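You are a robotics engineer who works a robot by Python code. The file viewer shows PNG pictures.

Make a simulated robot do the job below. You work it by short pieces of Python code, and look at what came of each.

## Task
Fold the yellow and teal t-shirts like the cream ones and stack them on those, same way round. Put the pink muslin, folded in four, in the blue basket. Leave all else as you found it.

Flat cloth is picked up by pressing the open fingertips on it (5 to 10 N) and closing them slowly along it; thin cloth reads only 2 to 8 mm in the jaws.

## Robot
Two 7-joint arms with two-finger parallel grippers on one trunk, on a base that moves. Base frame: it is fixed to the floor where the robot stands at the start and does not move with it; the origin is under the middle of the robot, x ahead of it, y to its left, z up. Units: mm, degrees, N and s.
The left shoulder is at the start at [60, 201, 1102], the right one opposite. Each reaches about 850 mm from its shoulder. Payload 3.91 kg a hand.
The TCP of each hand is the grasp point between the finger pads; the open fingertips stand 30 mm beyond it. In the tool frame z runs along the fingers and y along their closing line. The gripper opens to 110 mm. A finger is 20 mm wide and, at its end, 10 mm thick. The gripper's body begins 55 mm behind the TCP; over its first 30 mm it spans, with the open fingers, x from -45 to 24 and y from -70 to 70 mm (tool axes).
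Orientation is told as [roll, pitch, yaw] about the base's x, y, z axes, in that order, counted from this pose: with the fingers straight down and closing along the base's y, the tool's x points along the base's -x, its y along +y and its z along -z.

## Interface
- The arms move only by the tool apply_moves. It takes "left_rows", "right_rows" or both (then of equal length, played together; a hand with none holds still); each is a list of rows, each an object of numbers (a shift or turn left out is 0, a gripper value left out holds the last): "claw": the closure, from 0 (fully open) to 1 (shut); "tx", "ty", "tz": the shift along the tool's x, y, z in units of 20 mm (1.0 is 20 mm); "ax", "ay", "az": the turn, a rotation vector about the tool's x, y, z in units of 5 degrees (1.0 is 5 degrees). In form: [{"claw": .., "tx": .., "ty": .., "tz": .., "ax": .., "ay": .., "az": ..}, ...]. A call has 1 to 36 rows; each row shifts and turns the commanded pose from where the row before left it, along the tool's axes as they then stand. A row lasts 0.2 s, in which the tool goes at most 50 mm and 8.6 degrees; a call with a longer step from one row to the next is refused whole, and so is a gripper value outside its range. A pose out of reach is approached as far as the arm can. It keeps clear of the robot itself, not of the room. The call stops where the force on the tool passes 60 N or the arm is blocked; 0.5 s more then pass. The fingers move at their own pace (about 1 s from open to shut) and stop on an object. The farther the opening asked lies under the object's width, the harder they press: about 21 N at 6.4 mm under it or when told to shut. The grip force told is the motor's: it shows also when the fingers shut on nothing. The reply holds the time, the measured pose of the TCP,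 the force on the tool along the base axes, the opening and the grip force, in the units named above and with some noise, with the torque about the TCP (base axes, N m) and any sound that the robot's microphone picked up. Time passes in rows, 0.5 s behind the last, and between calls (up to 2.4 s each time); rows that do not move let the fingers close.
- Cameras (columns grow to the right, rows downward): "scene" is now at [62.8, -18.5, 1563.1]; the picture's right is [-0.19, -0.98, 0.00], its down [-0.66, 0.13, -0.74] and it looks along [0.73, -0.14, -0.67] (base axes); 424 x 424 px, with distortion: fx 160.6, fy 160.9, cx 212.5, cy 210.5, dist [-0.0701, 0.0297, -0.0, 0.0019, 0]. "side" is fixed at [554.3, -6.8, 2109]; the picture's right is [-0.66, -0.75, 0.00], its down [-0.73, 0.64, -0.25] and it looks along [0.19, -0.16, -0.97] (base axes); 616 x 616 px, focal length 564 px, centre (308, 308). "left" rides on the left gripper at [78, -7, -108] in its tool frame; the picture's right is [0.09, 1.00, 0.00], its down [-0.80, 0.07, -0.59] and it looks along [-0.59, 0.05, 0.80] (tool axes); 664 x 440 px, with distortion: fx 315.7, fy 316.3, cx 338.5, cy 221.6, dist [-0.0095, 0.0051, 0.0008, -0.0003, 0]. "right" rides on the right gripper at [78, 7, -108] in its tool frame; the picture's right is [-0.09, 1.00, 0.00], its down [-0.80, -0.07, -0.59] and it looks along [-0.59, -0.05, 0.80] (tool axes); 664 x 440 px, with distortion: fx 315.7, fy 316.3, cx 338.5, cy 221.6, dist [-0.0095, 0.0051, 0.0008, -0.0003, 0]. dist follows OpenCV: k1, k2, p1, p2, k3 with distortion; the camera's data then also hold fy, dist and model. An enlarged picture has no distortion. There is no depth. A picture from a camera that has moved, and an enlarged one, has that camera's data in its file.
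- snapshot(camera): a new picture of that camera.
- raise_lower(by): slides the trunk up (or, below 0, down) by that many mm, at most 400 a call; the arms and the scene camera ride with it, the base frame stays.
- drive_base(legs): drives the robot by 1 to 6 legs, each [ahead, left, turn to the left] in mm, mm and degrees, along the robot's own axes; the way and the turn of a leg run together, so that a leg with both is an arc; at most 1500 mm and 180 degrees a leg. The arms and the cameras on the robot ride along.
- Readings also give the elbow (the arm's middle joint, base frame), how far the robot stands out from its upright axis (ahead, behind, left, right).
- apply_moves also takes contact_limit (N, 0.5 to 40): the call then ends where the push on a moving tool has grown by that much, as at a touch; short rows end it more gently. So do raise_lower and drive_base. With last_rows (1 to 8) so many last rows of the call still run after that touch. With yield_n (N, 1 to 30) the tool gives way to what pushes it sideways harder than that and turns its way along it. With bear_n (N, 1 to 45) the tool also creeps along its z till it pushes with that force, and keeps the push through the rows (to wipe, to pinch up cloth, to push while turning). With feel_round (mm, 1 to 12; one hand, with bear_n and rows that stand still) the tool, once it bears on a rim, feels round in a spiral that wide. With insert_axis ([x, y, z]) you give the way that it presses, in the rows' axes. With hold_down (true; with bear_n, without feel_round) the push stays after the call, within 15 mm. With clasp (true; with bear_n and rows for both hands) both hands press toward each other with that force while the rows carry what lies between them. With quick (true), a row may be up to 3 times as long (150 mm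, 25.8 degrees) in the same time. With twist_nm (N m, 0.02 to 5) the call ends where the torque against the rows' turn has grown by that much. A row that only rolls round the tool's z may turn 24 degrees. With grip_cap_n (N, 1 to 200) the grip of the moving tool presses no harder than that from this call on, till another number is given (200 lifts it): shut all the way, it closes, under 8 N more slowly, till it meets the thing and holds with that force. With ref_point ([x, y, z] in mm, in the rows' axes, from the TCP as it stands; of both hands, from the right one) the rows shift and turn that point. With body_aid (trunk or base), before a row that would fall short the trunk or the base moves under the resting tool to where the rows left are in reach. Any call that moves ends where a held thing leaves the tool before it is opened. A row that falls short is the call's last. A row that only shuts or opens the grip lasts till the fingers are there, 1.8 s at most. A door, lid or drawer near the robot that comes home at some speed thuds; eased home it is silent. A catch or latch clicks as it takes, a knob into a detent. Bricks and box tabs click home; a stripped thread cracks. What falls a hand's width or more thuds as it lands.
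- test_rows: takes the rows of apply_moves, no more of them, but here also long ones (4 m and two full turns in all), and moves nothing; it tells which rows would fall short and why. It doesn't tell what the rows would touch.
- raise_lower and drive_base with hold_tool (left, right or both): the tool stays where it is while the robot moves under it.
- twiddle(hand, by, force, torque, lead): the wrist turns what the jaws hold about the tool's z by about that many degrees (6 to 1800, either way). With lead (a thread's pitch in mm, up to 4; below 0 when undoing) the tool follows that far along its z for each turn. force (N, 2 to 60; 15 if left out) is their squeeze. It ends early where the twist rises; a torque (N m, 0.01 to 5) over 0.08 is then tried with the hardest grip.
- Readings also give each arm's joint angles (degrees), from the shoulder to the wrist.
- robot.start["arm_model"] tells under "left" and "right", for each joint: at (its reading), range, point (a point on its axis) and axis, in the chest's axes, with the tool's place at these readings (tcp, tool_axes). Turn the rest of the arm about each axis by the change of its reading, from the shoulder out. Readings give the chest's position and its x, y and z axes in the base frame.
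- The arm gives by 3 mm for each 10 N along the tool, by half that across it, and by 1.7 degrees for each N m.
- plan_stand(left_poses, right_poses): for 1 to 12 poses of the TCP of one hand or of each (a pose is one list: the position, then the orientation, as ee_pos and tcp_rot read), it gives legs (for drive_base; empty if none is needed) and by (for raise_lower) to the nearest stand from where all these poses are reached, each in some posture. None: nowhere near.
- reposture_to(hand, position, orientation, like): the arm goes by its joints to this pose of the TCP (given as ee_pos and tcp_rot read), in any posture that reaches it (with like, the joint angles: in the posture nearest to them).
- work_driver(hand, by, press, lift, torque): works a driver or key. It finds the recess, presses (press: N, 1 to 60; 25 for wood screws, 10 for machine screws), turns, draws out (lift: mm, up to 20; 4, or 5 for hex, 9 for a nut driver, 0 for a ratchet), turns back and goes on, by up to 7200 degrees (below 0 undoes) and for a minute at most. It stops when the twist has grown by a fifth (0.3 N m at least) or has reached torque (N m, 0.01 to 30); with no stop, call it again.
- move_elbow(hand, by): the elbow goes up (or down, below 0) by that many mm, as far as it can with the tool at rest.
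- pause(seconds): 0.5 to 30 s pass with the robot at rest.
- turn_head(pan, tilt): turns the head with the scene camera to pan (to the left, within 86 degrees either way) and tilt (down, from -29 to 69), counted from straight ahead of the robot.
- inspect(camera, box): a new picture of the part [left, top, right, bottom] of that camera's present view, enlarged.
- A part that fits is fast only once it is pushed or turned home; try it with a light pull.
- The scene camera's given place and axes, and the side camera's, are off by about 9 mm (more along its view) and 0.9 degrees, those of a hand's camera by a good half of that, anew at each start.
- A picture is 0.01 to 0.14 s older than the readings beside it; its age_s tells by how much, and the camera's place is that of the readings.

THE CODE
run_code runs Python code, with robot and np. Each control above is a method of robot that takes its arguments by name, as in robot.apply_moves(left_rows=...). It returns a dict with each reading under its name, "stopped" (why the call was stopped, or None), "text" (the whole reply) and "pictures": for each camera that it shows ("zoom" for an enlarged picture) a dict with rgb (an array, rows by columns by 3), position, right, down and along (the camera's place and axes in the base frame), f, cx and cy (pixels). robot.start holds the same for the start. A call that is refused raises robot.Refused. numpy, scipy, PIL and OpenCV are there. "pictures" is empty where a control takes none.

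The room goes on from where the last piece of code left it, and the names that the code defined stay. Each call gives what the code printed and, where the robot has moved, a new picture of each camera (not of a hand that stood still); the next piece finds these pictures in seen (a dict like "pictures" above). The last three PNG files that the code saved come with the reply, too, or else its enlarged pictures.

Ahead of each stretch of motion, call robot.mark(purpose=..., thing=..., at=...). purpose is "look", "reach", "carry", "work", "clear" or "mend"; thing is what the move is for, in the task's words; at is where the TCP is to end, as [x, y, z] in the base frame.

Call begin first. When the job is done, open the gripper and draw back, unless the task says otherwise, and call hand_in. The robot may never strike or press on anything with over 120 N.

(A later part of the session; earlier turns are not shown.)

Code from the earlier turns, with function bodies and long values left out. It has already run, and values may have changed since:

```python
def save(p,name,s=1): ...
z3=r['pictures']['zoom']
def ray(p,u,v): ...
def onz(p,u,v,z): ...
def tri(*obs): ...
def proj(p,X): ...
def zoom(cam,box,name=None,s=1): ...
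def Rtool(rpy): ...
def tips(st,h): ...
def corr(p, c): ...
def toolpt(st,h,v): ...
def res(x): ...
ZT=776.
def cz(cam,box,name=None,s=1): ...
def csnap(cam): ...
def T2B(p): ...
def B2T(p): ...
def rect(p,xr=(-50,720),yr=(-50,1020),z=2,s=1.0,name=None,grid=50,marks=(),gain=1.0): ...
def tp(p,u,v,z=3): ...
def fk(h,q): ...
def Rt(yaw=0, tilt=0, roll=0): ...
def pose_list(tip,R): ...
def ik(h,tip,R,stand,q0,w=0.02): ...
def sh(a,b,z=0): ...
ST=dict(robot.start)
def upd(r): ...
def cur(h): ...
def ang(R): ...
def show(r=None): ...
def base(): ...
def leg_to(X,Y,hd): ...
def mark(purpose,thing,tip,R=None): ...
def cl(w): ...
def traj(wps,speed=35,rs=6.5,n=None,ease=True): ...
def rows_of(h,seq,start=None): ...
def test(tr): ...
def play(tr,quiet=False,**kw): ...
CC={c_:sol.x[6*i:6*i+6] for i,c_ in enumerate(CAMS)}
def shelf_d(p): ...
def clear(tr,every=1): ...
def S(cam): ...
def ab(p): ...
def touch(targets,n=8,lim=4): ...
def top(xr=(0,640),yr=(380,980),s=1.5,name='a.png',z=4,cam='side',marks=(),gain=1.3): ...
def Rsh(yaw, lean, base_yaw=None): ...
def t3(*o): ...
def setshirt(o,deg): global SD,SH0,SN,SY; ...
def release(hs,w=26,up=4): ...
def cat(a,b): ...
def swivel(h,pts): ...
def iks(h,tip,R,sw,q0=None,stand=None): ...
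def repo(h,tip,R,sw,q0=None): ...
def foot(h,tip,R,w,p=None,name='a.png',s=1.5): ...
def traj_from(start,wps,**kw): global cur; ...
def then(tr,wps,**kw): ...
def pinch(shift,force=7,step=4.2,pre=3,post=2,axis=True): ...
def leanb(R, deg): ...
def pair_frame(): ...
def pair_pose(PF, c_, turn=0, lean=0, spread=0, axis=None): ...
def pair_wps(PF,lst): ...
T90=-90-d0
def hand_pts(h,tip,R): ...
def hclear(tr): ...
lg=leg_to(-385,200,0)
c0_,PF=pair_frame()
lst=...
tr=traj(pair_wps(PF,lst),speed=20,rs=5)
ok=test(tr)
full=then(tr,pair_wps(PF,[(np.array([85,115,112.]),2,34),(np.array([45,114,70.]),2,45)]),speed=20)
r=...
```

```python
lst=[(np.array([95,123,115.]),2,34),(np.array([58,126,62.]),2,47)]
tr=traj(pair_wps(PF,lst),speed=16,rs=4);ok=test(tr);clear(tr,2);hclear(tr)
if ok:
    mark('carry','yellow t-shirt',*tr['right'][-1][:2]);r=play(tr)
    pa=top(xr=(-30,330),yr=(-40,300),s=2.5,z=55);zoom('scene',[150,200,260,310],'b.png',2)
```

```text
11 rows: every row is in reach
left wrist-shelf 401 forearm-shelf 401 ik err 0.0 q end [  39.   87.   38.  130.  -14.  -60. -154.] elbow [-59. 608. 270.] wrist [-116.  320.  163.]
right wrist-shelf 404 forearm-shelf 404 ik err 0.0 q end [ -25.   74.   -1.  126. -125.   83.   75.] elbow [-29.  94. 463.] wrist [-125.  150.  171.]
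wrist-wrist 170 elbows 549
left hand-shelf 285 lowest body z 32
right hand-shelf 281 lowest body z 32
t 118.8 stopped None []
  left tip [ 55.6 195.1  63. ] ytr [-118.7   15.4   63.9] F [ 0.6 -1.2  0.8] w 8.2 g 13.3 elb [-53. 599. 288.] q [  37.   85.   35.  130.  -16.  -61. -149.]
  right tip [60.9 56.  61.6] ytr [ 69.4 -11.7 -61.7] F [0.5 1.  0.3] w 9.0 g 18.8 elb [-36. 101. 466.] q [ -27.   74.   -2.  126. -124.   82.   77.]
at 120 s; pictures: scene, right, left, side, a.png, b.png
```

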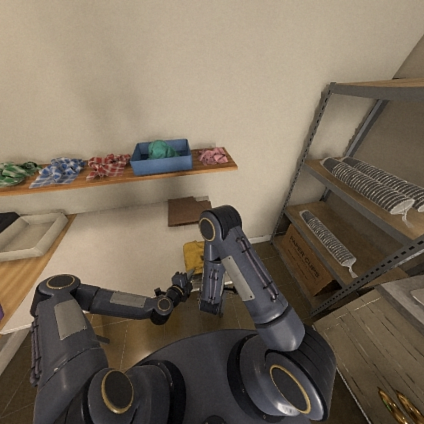

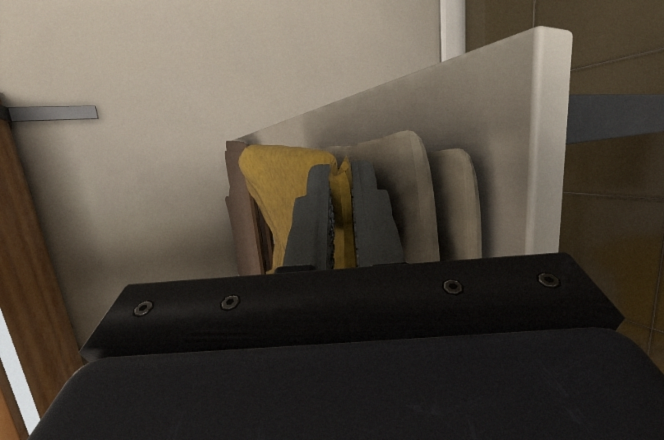

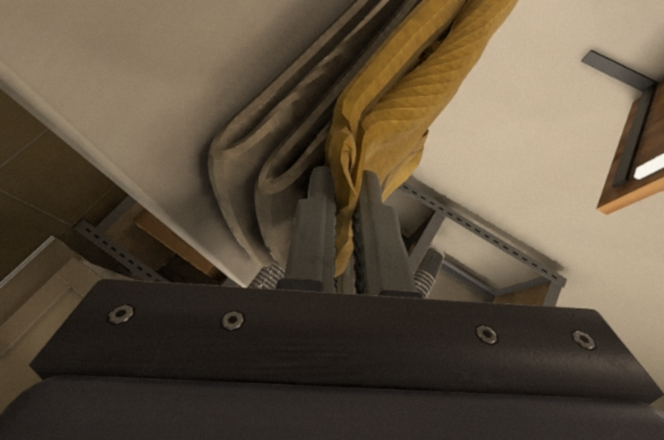

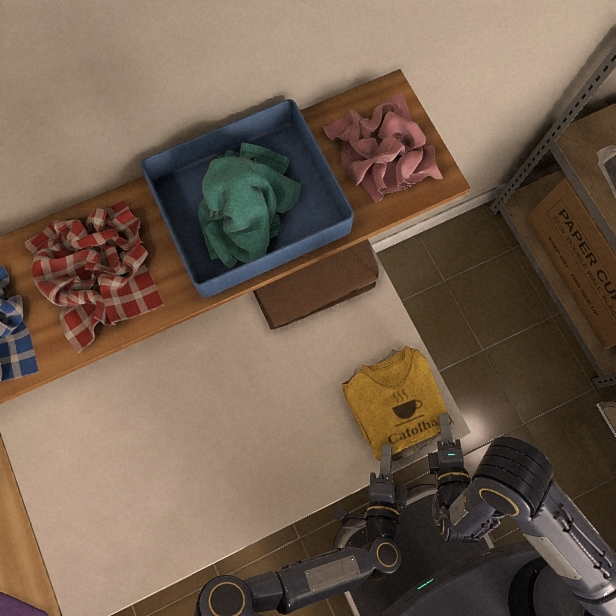

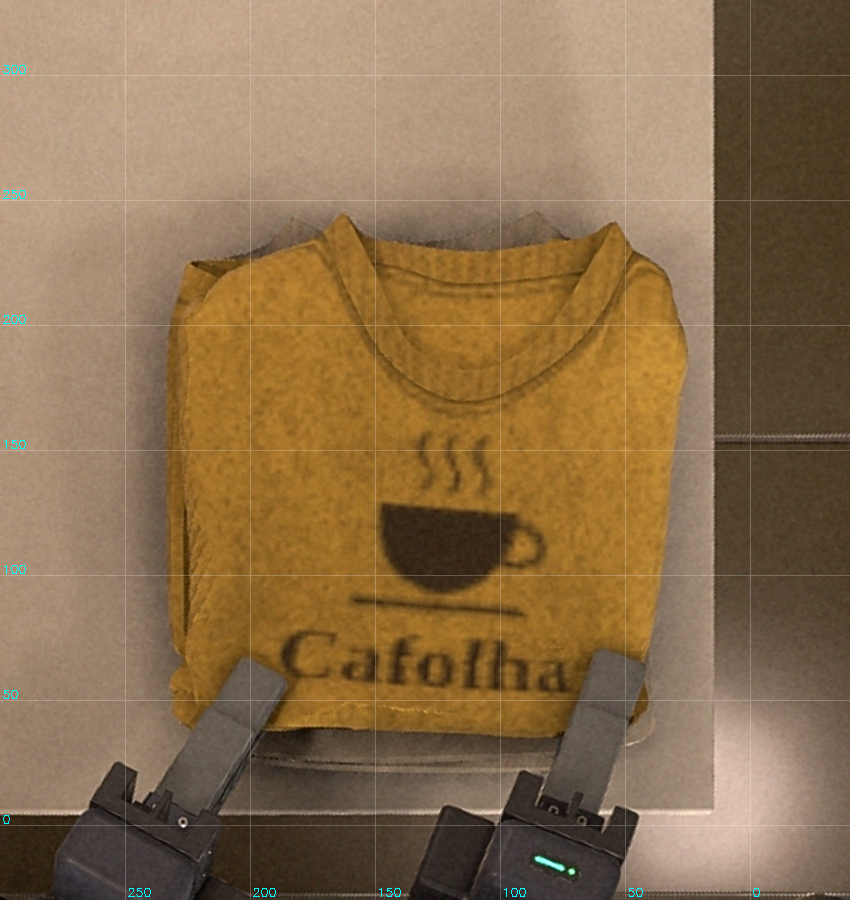

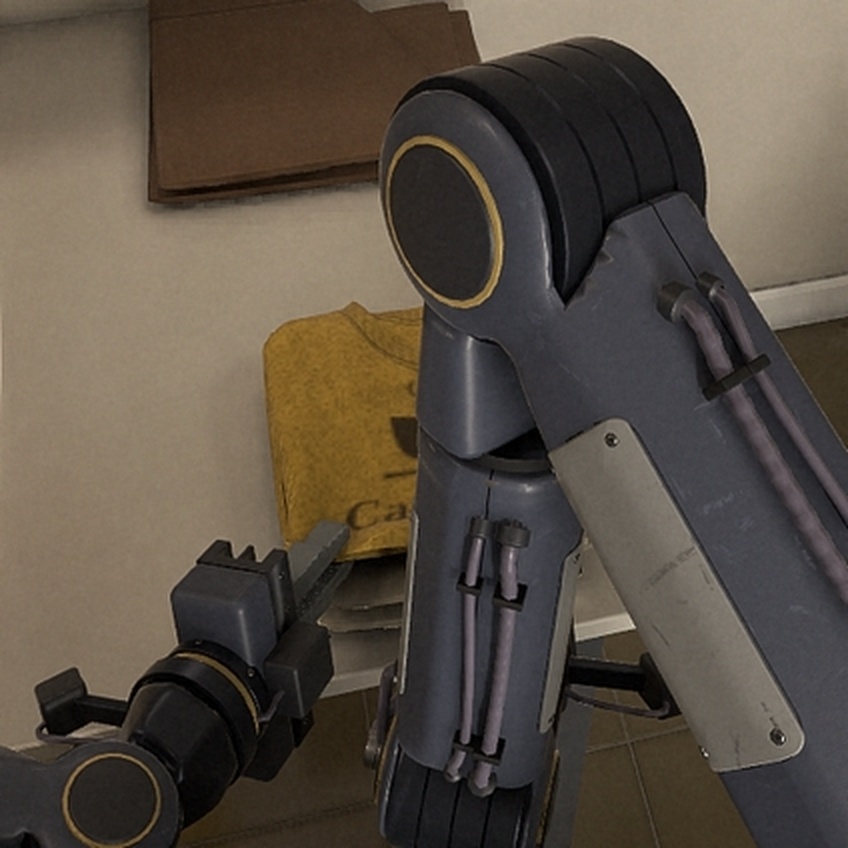

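```python
c1_,PF1=pair_frame()
def pw(PF,c_,turn,lean,w,spread=0): 
    p=pair_pose(PF,c_,turn,lean,spread);return {h:[p[h]+(w,)] for h in p}
t1=pw(PF1,c1_+[0,0,-1],0,0,16)
for c_,l,w in(([0,0,0],0,24),([-3,0,0],0,24),([-12,0,1],-2,24),([-24,0,3],-6,24),([-36,0,8],-11,24),([-44,0,22],-17,24),([-44,0,50],-24,30)):
    t1=cat(t1,pw(PF1,c1_+c_,0,l,w))
tr=then(t1,{'left':[(np.array([60,330,190.]),Rt(-45,25),50)],'right':[(np.array([70,-40,200.]),Rt(45,20),50)]},speed=35,rs=8)
ok=test(tr);clear(tr,2);hclear(tr)
if ok:
    mark('clear','yellow t-shirt',[70,-40,200]);r=play(tr)
    pa=top(xr=(-30,330),yr=(-40,300),s=2.5,z=55);zoom('scene',[160,205,260,305],'b.png',2)
```

```text
18 rows: every row is in reach
left wrist-shelf 433 forearm-shelf 433 ik err 0.0 q end [  47.   40.   67.  122.  108.  -43. -165.] elbow [-171.  641.  514.] wrist [-16. 396. 398.]
right wrist-shelf 409 forearm-shelf 409 ik err 0.0 q end [ 34.  20.  31. 114. -28.  37. -35.] elbow [-228. -171.  602.] wrist [  9. -85. 418.]
wrist-wrist 171 elbows 526
left hand-shelf 313 lowest body z 31
right hand-shelf 296 lowest body z 31
t 124.0 stopped None []
  left tip [ 60.8 328.8 190.1] ytr [-44.9  24.9  -0.2] F [ 0.2  0.1 -0.3] w 50.3 g 0.2 elb [-184.  617.  546.] q [  43.   34.   60.  121.  119.  -38. -171.]
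  right tip [ 69.9 -40.4 199.7] ytr [45.1 20.  -0. ] F [ 0.2 -0.1 -0.5] w 49.9 g 0.0 elb [-230. -166.  607.] q [ 31.  20.  26. 112. -20.  37. -41.]
at 124 s; pictures: scene, right, left, side, a.png, b.png
```

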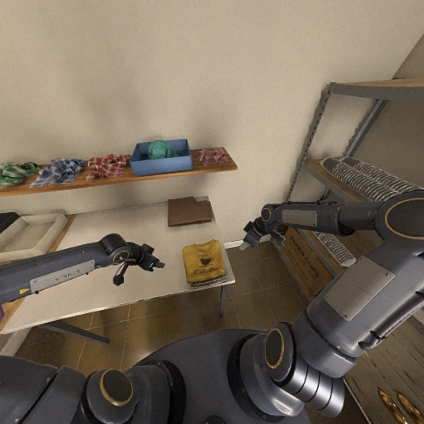

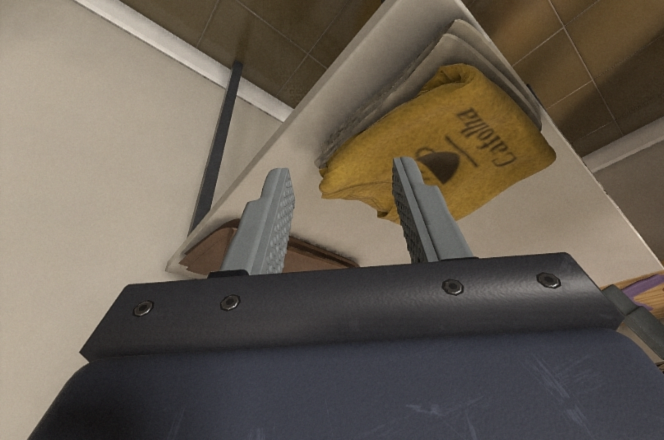

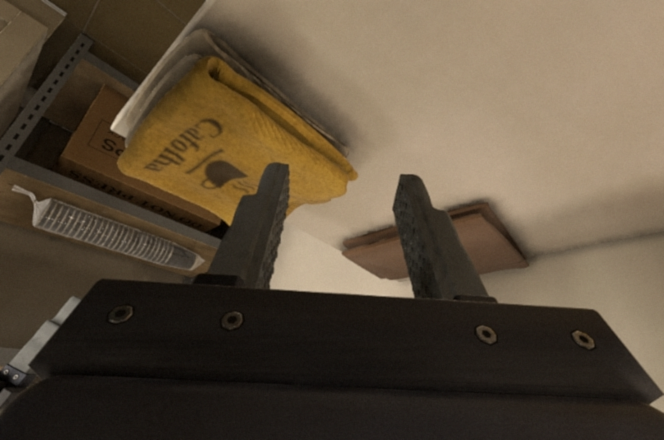

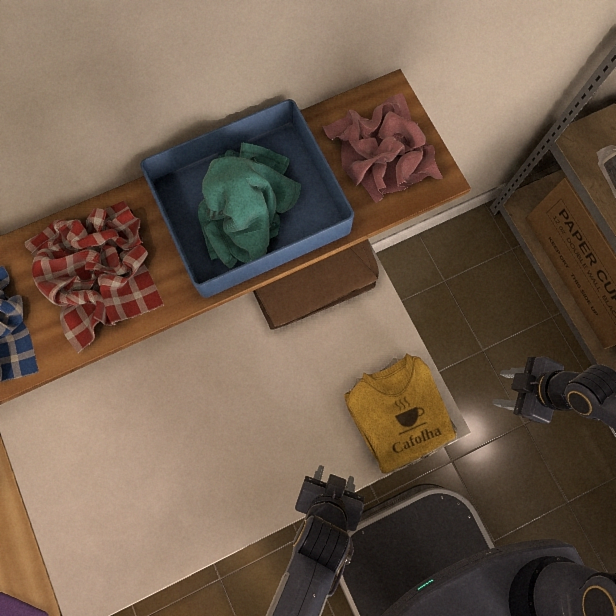

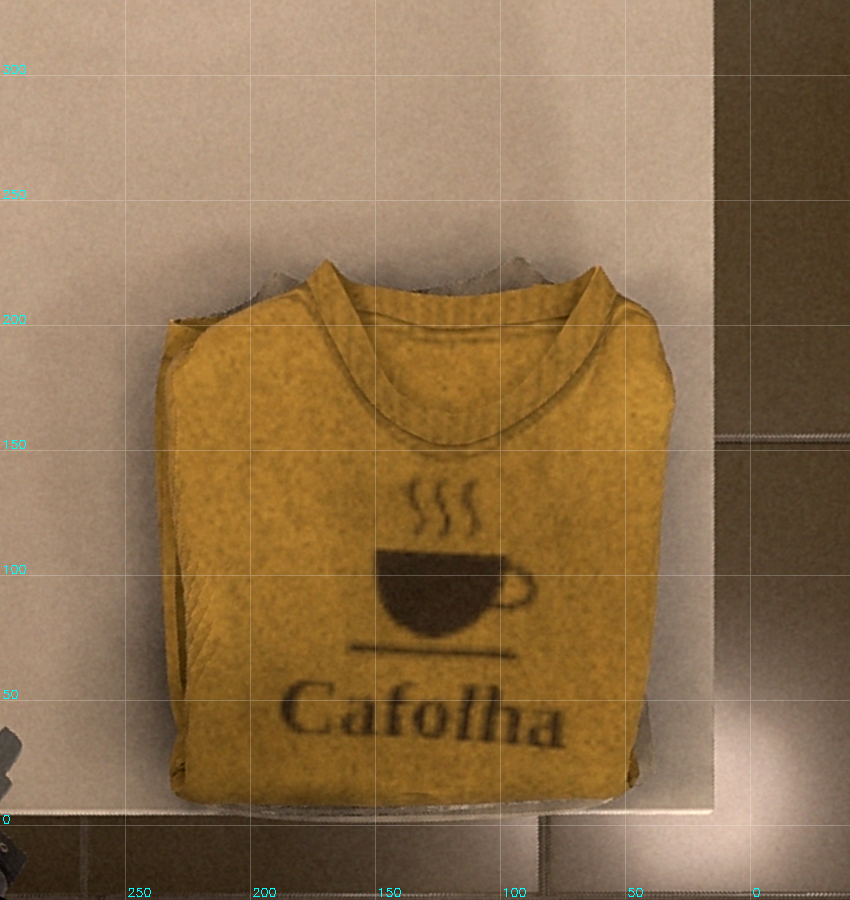

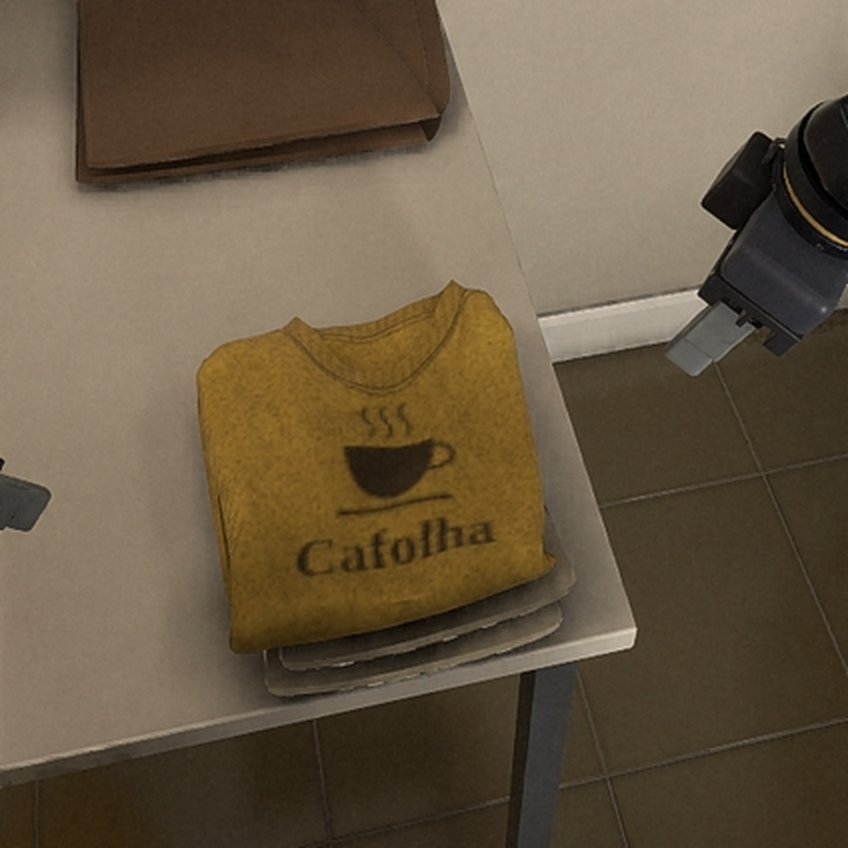

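```python
q1=cz('left',[100,10,380,240],'a.png',1.4)
q2=cz('side',[185,130,315,275],'b.png',1.6)
q3=cz('scene',[130,130,195,180],'c.png',2)
```

```text
at 124 s; pictures: a.png, b.png, c.png
```

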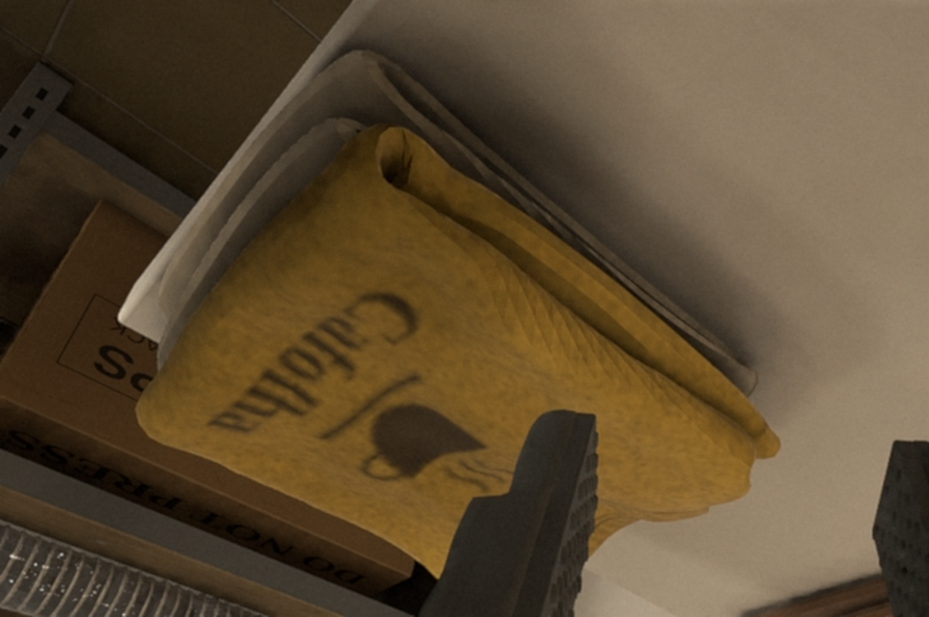

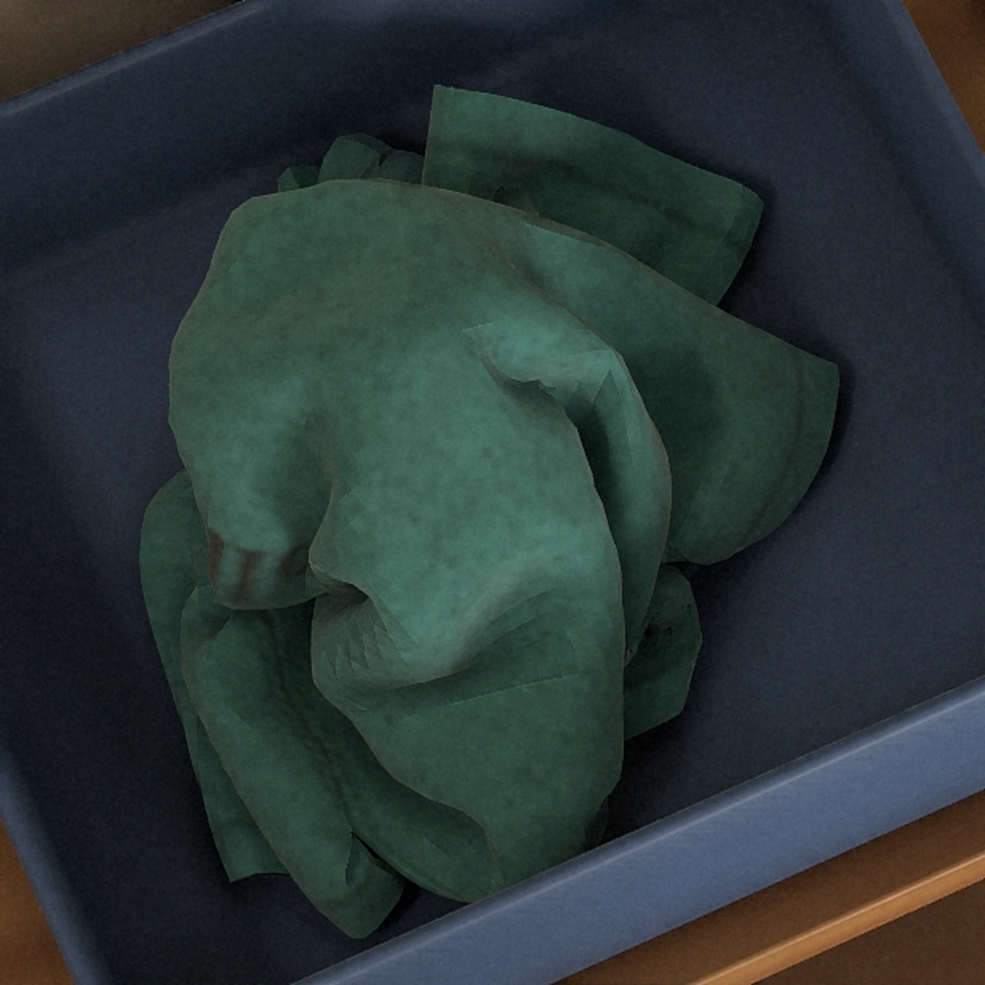

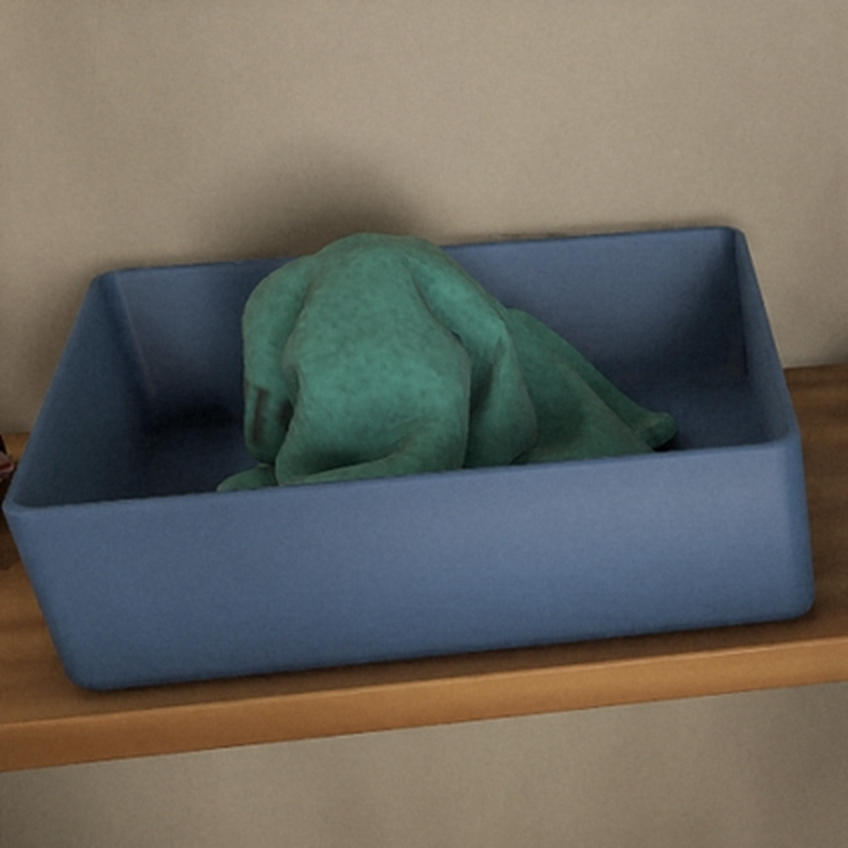

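```python
def avgzoom(cam,box,name,s=1.5,n=6,gain=2.2,gam=1.0):
    ps=[cz(cam,box) for _ in range(n)];im=np.mean([p['rgb'].astype(float) for p in ps],0)
    p=dict(ps[0]);p['rgb']=np.clip(255*(im*gain/255)**gam,0,255).astype(np.uint8);save(p,name,s);return p
q1=avgzoom('side',[235,135,310,220],'a.png',gain=3)
q2=avgzoom('side',[190,195,275,275],'b.png',gain=3)
```

```text
at 124 s; pictures: a.png, b.png
```

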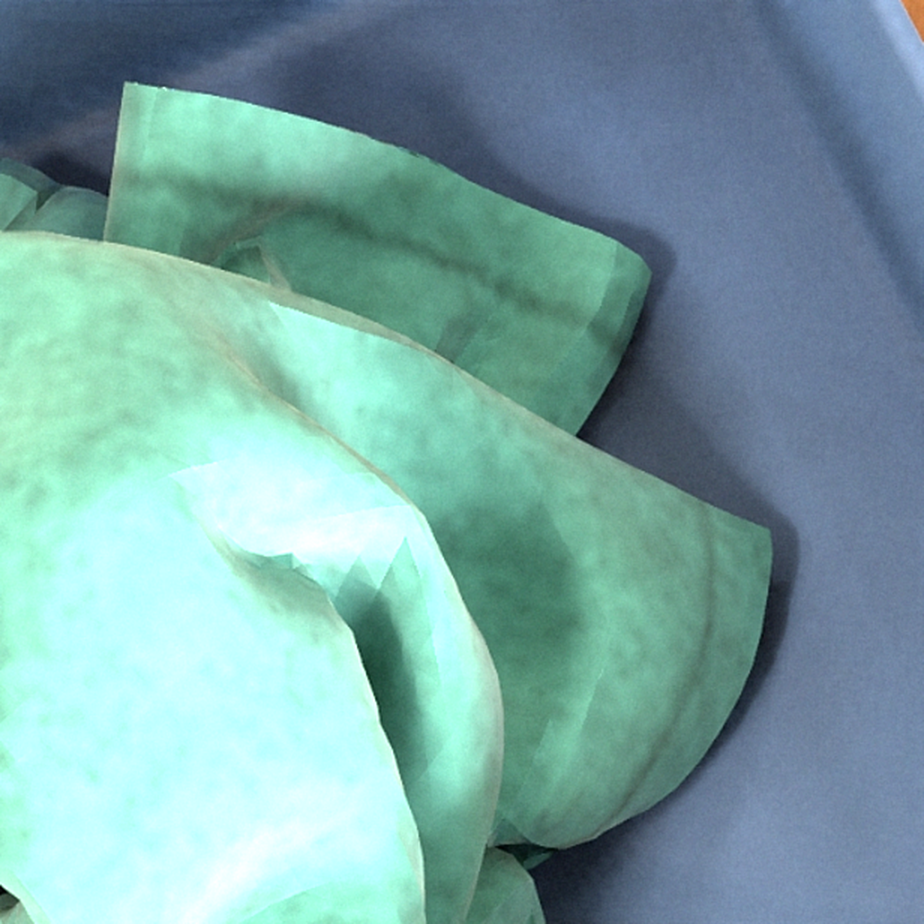

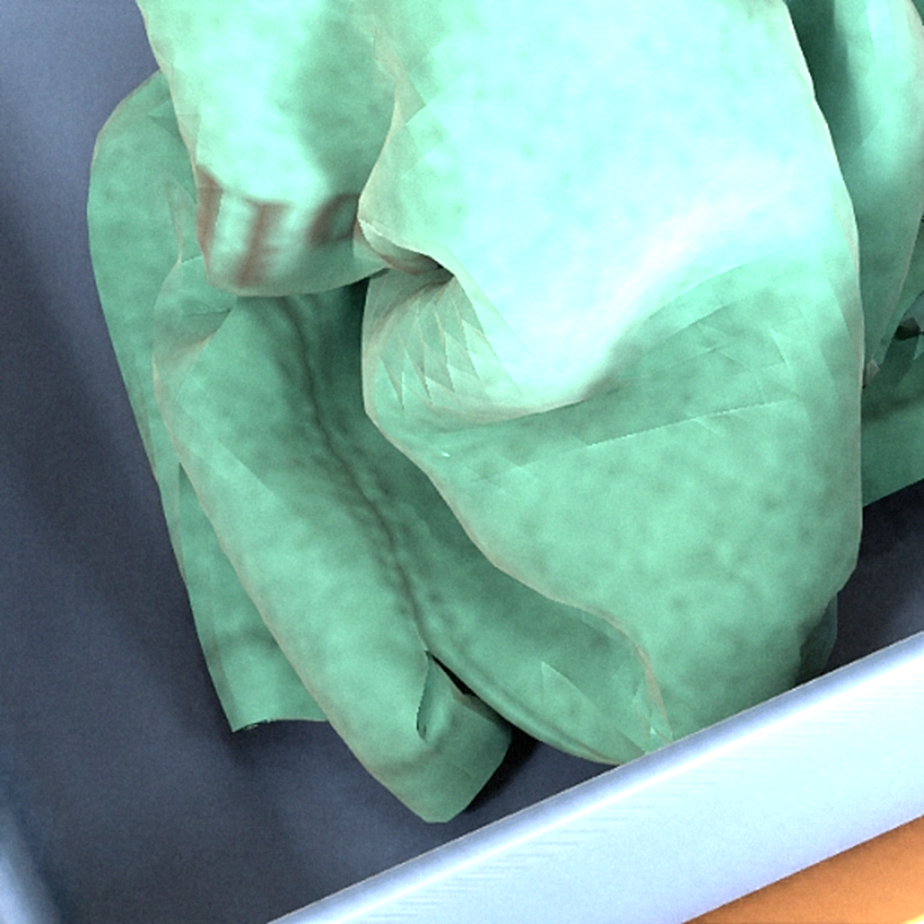

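```python
Z3=corr(z3,CC['side']);k=2
bk={}
for n,a_,b_ in (('FR',(392,372),(797,436)),('FL',(115,493),(7,505)),('BR',(286,167),(738,230)),('BL',(21,275),(100,274)),('FRb',(388,402),(810,608)),('FLb',(133,514),(82,688))):
    X,e=tri((Z3,*a_),(q3,b_[0]/k,b_[1]/k));bk[n]=B2T(X);print(n,bk[n].round(),e)
print('cuff corner',B2T(tri((q1,650/1.5,270/1.5),(q3,675/2,425/2))[0]).round())
print('heap top',B2T(onz(q3,370/2,233/2,ZT+490)).round())
for z in (388,400,415): print(z,'corner',tp(q1,770/1.5,530/1.5,z),'hem',tp(q1,745/1.5,690/1.5,z),tp(q1,660/1.5,800/1.5,z),'side',tp(q1,580/1.5,437/1.5,z),tp(q1,430/1.5,350/1.5,z))
for stand in ((-205,380,0,370),(-195,380,0,370)):
  for tl in (20,25,30,35):
    q,e,pts=iks('right',[556,195,395],Rsh(180,tl,0),15,[0,60,0,40,0,90,-150],stand);print(stand,tl,q.round(),round(e,1),pts[3].round(),pts[5].round())
```

```text
FR [437. 128. 458.] [0.9, 0.9]
FL [439. 411. 457.] [0.7, 0.7]
BR [679. 127. 455.] [1.1, 1.1]
BL [681. 410. 456.] [2.3, 2.3]
FRb [434. 129. 388.] [0.1, 0.1]
FLb [437. 408. 384.] [1.0, 1.0]
cuff corner [606. 169. 396.]
heap top [600. 284. 490.]
388 corner [558. 167.] hem [534. 184.] [522. 205.] side [588. 189.] [613. 205.]
400 corner [553. 170.] hem [529. 186.] [517. 207.] side [582. 191.] [607. 207.]
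415 corner [546. 173.] hem [523. 189.] [511. 209.] side [575. 194.] [599. 210.]
(-205, 380, 0, 370) 20 [  -8.   65.   14.   13.  -37.   82. -172.] 16.4 [156. 168. 522.] [454. 199. 607.]
(-205, 380, 0, 370) 25 [  -8.   62.   10.   19.  -32.   77. -172.] 5.8 [148. 161. 535.] [450. 198. 605.]
(-205, 380, 0, 370) 30 [  -9.   56.   -1.   30.  -23.   67. -172.] 0.9 [130. 157. 564.] [438. 196. 598.]
(-205, 380, 0, 370) 35 [ -12.   51.   -8.   42.  -19.   55. -171.] 0.0 [112. 156. 588.] [421. 195. 588.]
(-195, 380, 0, 370) 20 [  -8.   63.   13.   15.  -36.   83. -172.] 11.3 [162. 165. 528.] [462. 199. 610.]
(-195, 380, 0, 370) 25 [  -8.   59.    5.   24.  -28.   75. -172.] 2.8 [150. 158. 549.] [454. 197. 607.]
(-195, 380, 0, 370) 30 [ -11.   53.   -5.   36.  -20.   64. -172.] 0.3 [129. 157. 578.] [438. 195. 598.]
(-195, 380, 0, 370) 35 [ -12.   49.   -8.   46.  -19.   53. -170.] 0.0 [112. 153. 598.] [421. 195. 588.]
at 124 s; pictures: none, as the robot has not moved
```

```python
gR=np.array([558,200,395.]);RR=Rsh(176,30,-4)
for sw in (15,30,45):
    q,e,pts=iks('right',gR,RR,sw,[0,60,0,40,0,90,-150],(-200,340,0,366));print(sw,q.round(),round(e,1),pts[3].round(),pts[5].round())
mark('reach','teal t-shirt',gR,RR)
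r=upd(robot.drive_base(legs=[leg_to(-200,340,0)]));show(r);print(base())
r=upd(robot.raise_lower(by=40));show(r);print(base(),ST['trunk travel left (down, up)'])
tr=traj({'right':[(np.array([290,140,400.]),Rsh(95,25,0),40),(np.array([380,175,560.]),Rsh(145,32,0),40),(np.array([520,200,520.]),RR,40)]},speed=42,rs=8)
ok=test(tr);clear(tr,2);hclear(tr)
```

```text
15 [ -16.   59.   -7.   28.  -22.   68. -164.] 0.0 [137. 151. 558.] [441. 208. 599.]
30 [ -11.   59.   10.   28.  -38.   70. -161.] 0.0 [142. 133. 551.] [441. 208. 599.]
45 [  -8.   60.   27.   28.  -53.   73. -158.] 0.0 [148. 117. 539.] [441. 208. 599.]
t 126.0 stopped None []
  left tip [239.2 469.2 189.6] ytr [-44.3  24.9  -0.2] F [ 0.3  0.2 -0.4] w 50.3 g 0.1 elb [ -8. 755. 546.] q [  43.   34.   60.  121.  118.  -38. -171.]
  right tip [252.6  99.7 199.9] ytr [45.7 20.1  0. ] F [ 0.1 -0.1 -0.5] w 49.9 g 0.1 elb [-47. -30. 607.] q [ 31.  20.  26. 112. -20.  37. -41.]
[-204.78663347  335.62776219    0.2         327.1       ]
t 127.2 stopped None []
  left tip [239.  468.8 229.4] ytr [-44.3  24.9  -0.2] F [ 0.1 -0.3  0.1] w 50.3 g 0.0 elb [ -8. 755. 586.] q [  43.   34.   60.  121.  118.  -38. -170.]
  right tip [252.5 100.1 239.3] ytr [45.7 20.1  0. ] F [ 0.2 -0.3 -0.5] w 49.9 g 0.1 elb [-46. -28. 647.] q [ 31.  20.  26. 112. -20.  37. -41.]
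[-204.78663347  335.62776219    0.2         366.7       ] [-587.0, 3.0]
20 rows: right hand would fall short: row 20 (row 20: joint 4 at its end (1 is at the shoulder); short by 11.0 mm and 2.0 degrees; no clear posture reaches the last pose from here; it does with the base 100.0 mm ahead and 0.0 to the left; it does with the tool turned by [-5.0, -14.0, 0.0] degrees about the base axes; with body_aid the robot looks for a place from which the rows are in reach)
right wrist-shelf 237 forearm-shelf 237 ik err 0.1 q end [ -18.   58.   35.    6.  -62.   93. -165.] elbow [129. 157. 564.] wrist [388. 205. 731.]
right hand-shelf 103 lowest body z 317
at 127 s; pictures: scene, right, left, side
```

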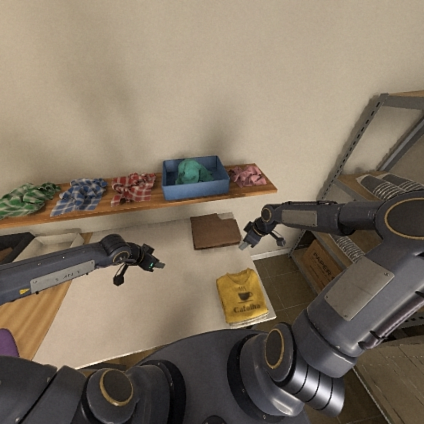

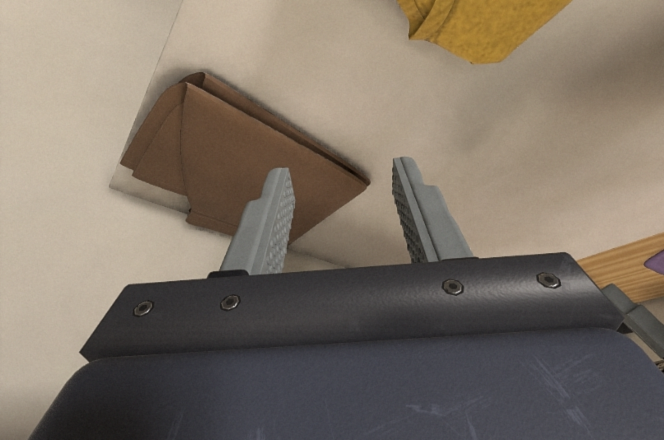

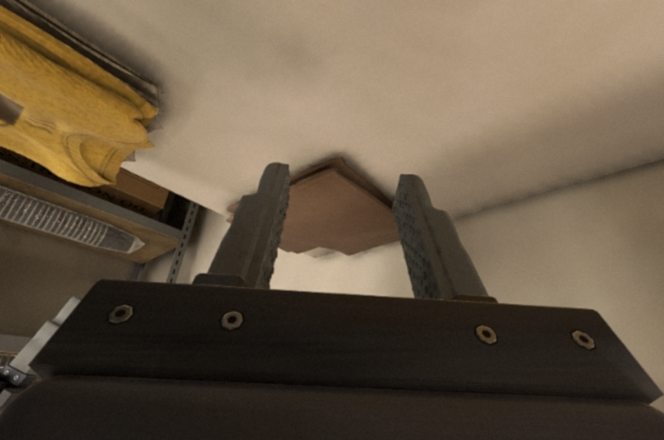

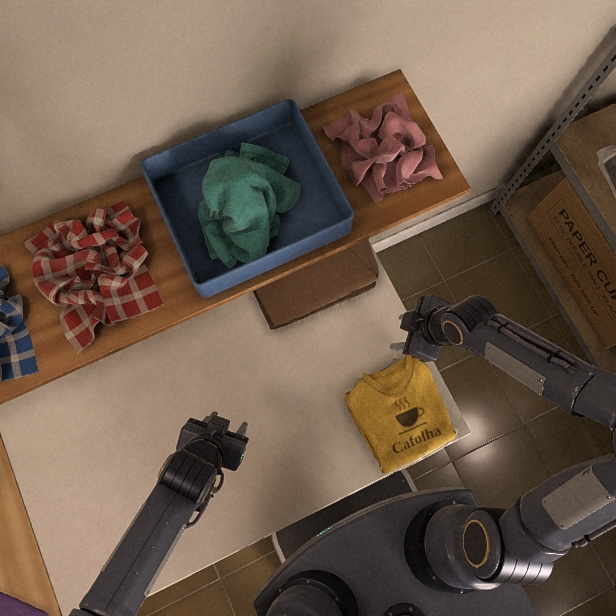

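```python
def hand_dense(h,tip,R,w=50):
    s=-1 if h=='left' else 1;P=[]
    for z in np.arange(0,-86,-12):
        for sg in(-1,1):
            for x in(-10,10):
                for y in(w/2,w/2+(10 if z>-25 else 16)): P.append([x,sg*y,z])
    for z in(-85,-100,-115,-135):
        for y in np.linspace(-62,62,9):
            for x in(-24,24): P.append([x,y,z])
        for y in(-20,0,20): P.append([-47,y,z])
    for z in np.arange(-135,-260,-15):
        for a in np.arange(0,360,30): P.append([47*np.cos(np.radians(a)),47*np.sin(np.radians(a)),z])
    P+=[[78+a,7*s+b,-138+c_] for a in(-20,0,20) for b in(-16,0,16) for c_ in(-20,0,20)]
    return np.array(tip)+np.array(P,float)@R.T
def boxd(P,lo,hi): return np.linalg.norm(np.maximum(np.maximum(np.array(lo)-P,P-np.array(hi)),0),axis=1).min()
WALLS=[((435,126,384),(443,412,458)),((673,126,384),(682,412,458)),((435,126,384),(682,133,458)),((435,405,384),(682,412,458))]
def bclear(tr):
    for h,s in tr.items():
        d=[(min(boxd(hand_dense(h,t,R,w or 50),*b) for b in WALLS),boxd(hand_dense(h,t,R,w or 50),(417,-108,361),(700,1300,384))) for t,R,w in s];d=np.array(d)
        print(h,'basket',d[:,0].min().round(),'at',d[:,0].argmin(),'shelf',d[:,1].min().round(),'at',d[:,1].argmin())
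tr=traj({'right':[(np.array([290,140,400.]),Rsh(95,28,0),40),(np.array([390,180,535.]),Rsh(145,42,0),40),(np.array([490,200,505.]),Rsh(172,44,-4),40),(np.array([540,200,445.]),Rsh(176,36,-4),40)]},speed=42,rs=8)
ok=test(tr);clear(tr,2);bclear(tr)
full=then(tr,{'right':[(gR,RR,40)]},speed=10);test(full);bclear(full)
if ok:
    r=play(tr);pr=foot('right',gR,RR,40,name='a.png')
```

```text
21 rows: every row is in reach
right wrist-shelf 238 forearm-shelf 238 ik err 0.0 q end [  -4.   53.   38.   38.  -65.   71. -151.] elbow [125.  85. 564.] wrist [402. 210. 635.]
right basket 29.0 at 20 shelf 55.0 at 20
29 rows: every row is in reach
right basket 10.0 at 28 shelf 6.0 at 28
t 131.9 stopped None []
  left tip [238.6 469.2 229.7] ytr [-44.3  24.9  -0.2] F [ 0.4  0.  -0.2] w 50.3 g 0.0 elb [ -9. 754. 587.] q [  43.   34.   60.  121.  118.  -38. -170.]
  right tip [539.9 199.2 445.6] ytr [175.7 -36.   -0.2] F [ 0.2 -0.5 -0.1] w 39.8 g 0.0 elb [123.  81. 568.] q [  -4.   52.   38.   40.  -65.   71. -150.]
at 132 s; pictures: scene, right, side, a.png
```

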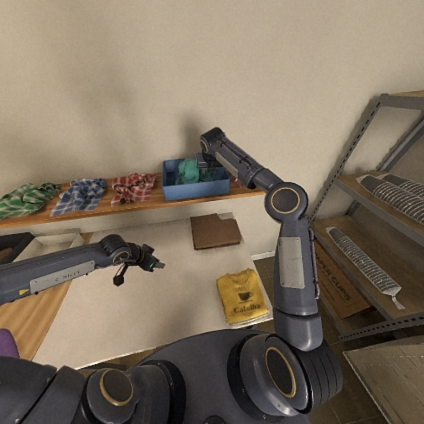

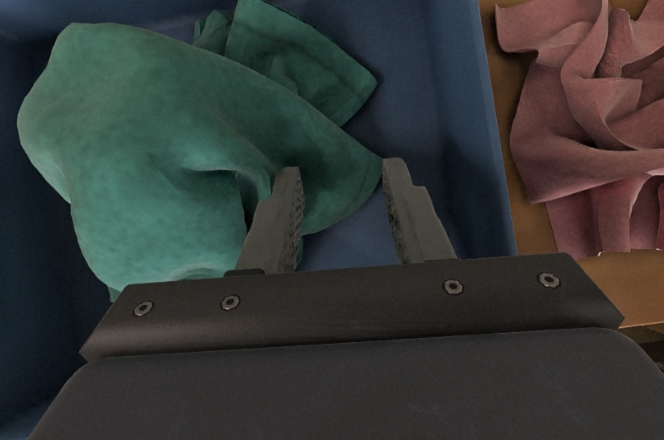

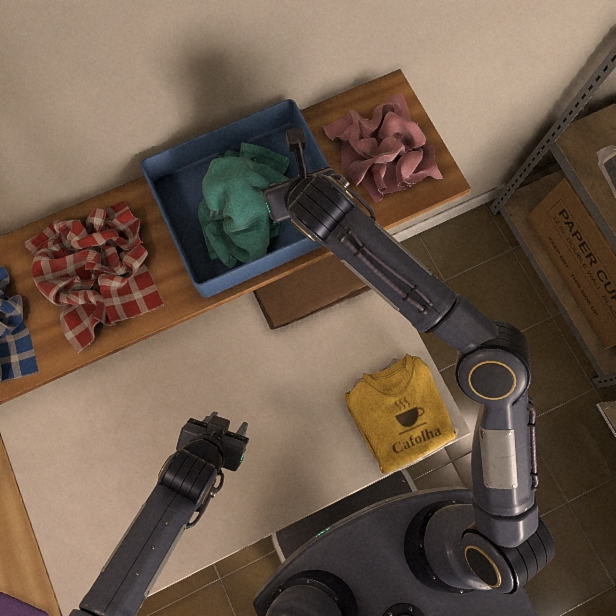

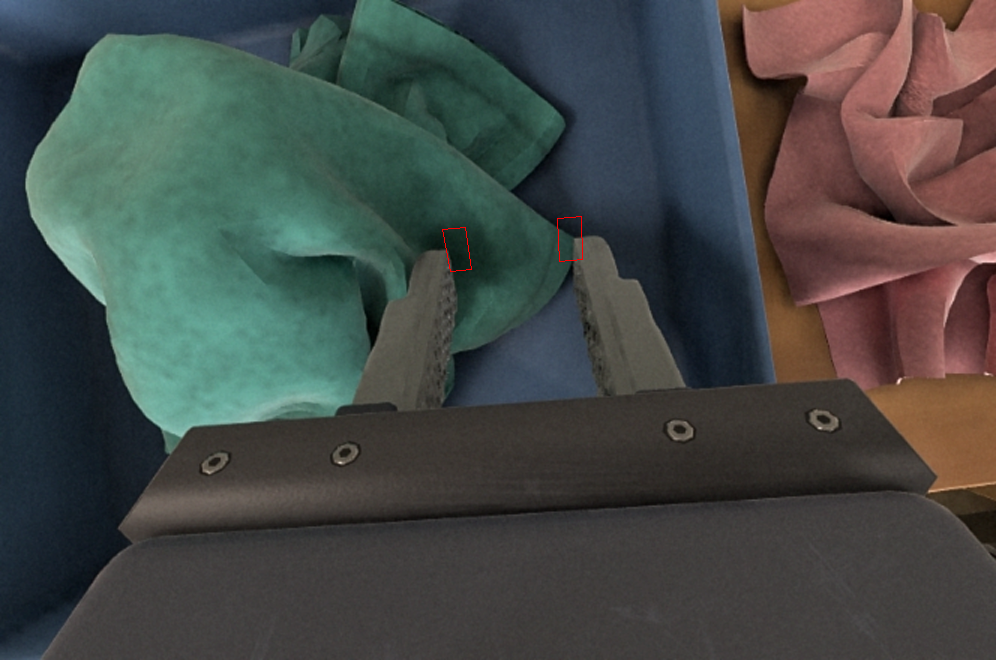

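```python
gR=np.array([560,203,395.])
tr=traj({'right':[(gR+[-4,0,22],RR,40)]},speed=14,ease=False)
tr['right']+=[(gR+[0,0,z],RR,None) for z in(16,11,7,3,0,-3,-6)]
r=play(tr,contact_limit=4)
if r['stopped']:
    mark('reach','teal t-shirt',gR,RR)
    r=pinch({'right':-.5},force=6,step=5.1,pre=3,post=3)
    zoom('right',[200,80,500,280],'a.png',1.4)
```

```text
t 135.0 stopped stopped in row 9 (right hand): the force on the tool changed by as much as was asked; the commanded pose now lies on the row's line, as far along as the tool got []
  left tip [238.8 469.3 229.7] ytr [-44.3  24.9  -0.2] F [ 0.1  0.  -0.2] w 50.3 g 0.2 elb [ -8. 755. 587.] q [  43.   34.   60.  121.  118.  -38. -170.]
  right tip [560.2 203.5 401.2] ytr [176.3 -30.3   0. ] F [0.1 0.1 2. ] w 39.8 g 0.1 elb [152. 114. 529.] q [  -7.   62.   38.   25.  -63.   76. -158.]
t 138.5 stopped None []
  left tip [238.7 469.1 229.8] ytr [-44.3  24.9  -0.2] F [ 0.1 -0.2  0. ] w 50.3 g 0.1 elb [ -8. 755. 587.] q [  43.   34.   60.  121.  118.  -38. -170.]
  right tip [560.9 210.9 399.9] ytr [176.5 -30.3   0.5] F [ 0.1 -1.5  6.1] w 5.5 g 3.9 elb [154. 122. 526.] q [  -8.   63.   37.   24.  -64.   76. -158.]
at 139 s; pictures: scene, right, side, a.png
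```

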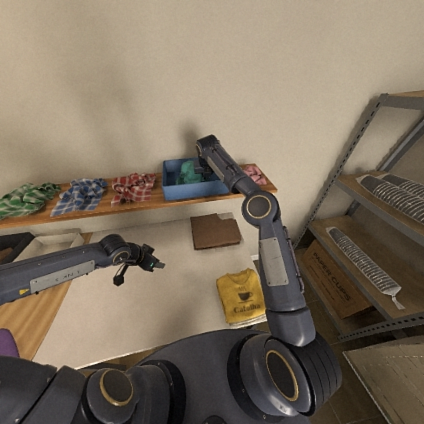

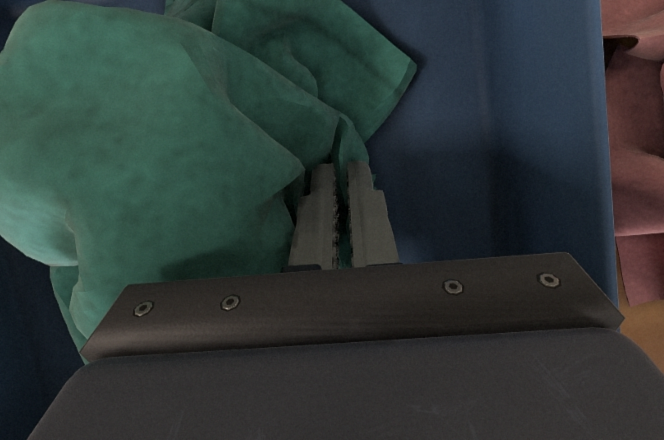

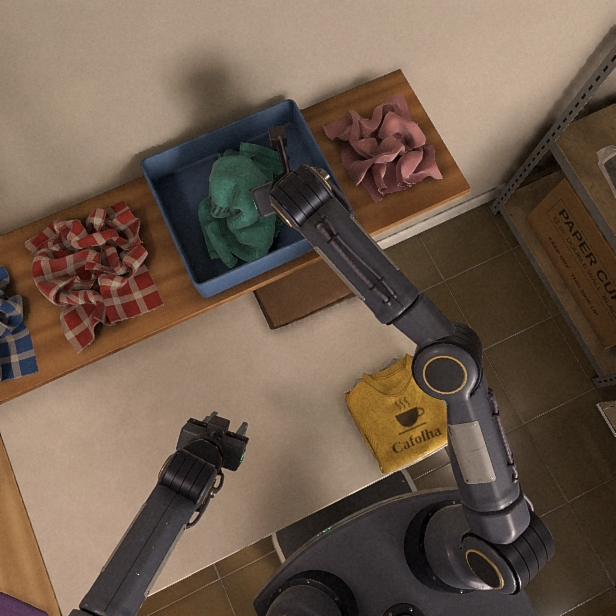

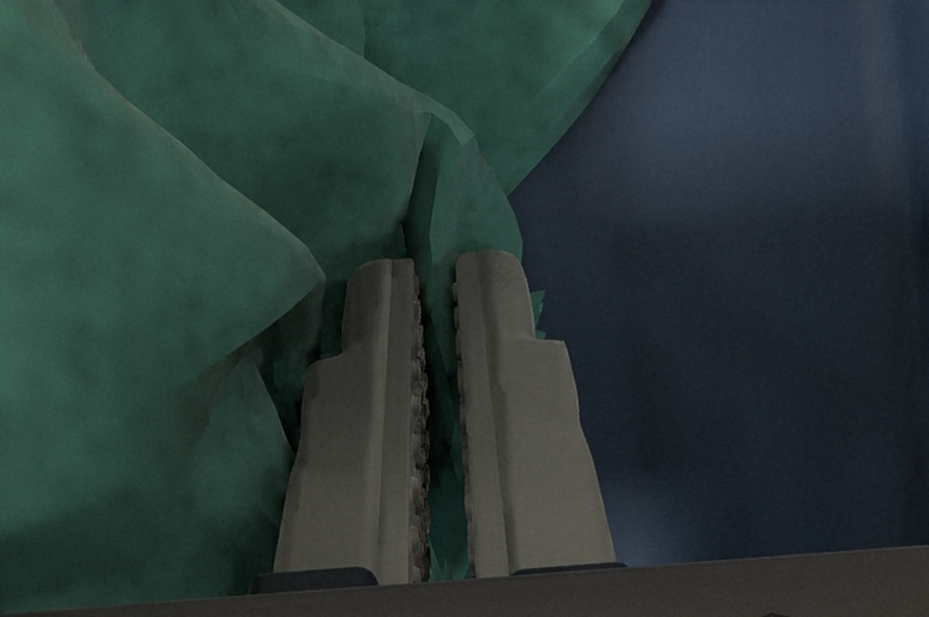

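```python
r=upd(robot.apply_moves(right_rows=[{'claw':1.0}],grip_cap_n=20));show(r)
```

```text
t 138.8 stopped None []
  left tip [238.7 469.1 229.8] ytr [-44.3  24.9  -0.2] F [ 0.1 -0.1 -0.3] w 50.3 g 0.1 elb [ -8. 755. 587.] q [  43.   34.   60.  121.  118.  -38. -170.]
  right tip [560.9 210.9 399.9] ytr [176.5 -30.3   0.5] F [-0.1 -1.7  6.1] w 5.5 g 4.1 elb [154. 122. 526.] q [  -8.   63.   37.   24.  -64.   76. -158.]
at 139 s; pictures: scene, side
```

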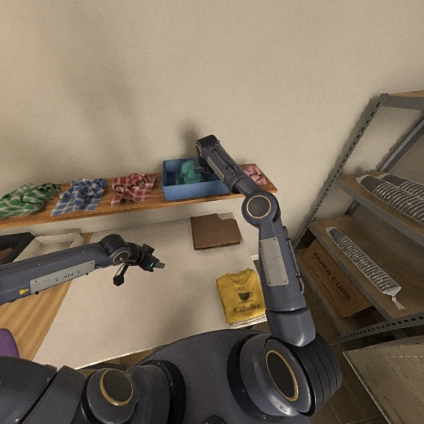

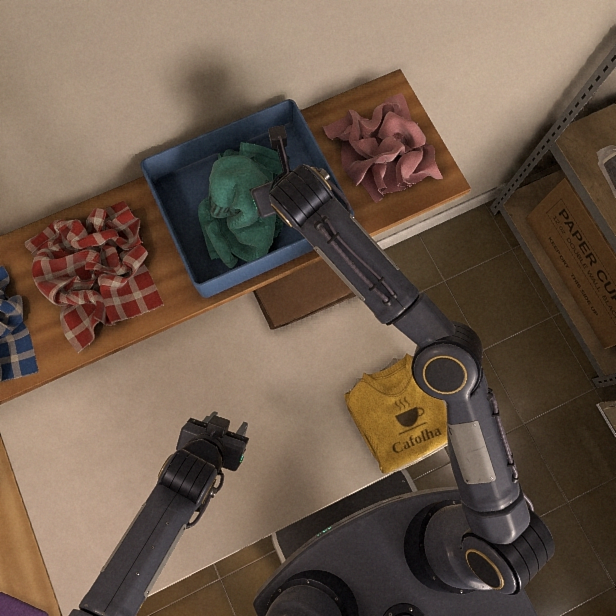

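```python
r=upd(robot.apply_moves(right_rows=[{'claw':cl(11)},{'claw':1.0},{'claw':1.0}],grip_cap_n=200));show(r)
```

```text
t 141.8 stopped None []
  left tip [238.8 469.3 229.7] ytr [-44.3  24.9  -0.2] F [ 0.2 -0.3  0. ] w 50.3 g 0.0 elb [ -8. 755. 587.] q [  43.   34.   60.  121.  118.  -38. -170.]
  right tip [560.7 210.8 400.8] ytr [176.6 -30.1   0.6] F [0.4 0.  1.4] w 3.9 g 21.4 elb [154. 123. 526.] q [  -8.   63.   37.   23.  -64.   77. -158.]
at 142 s; pictures: scene, side
```

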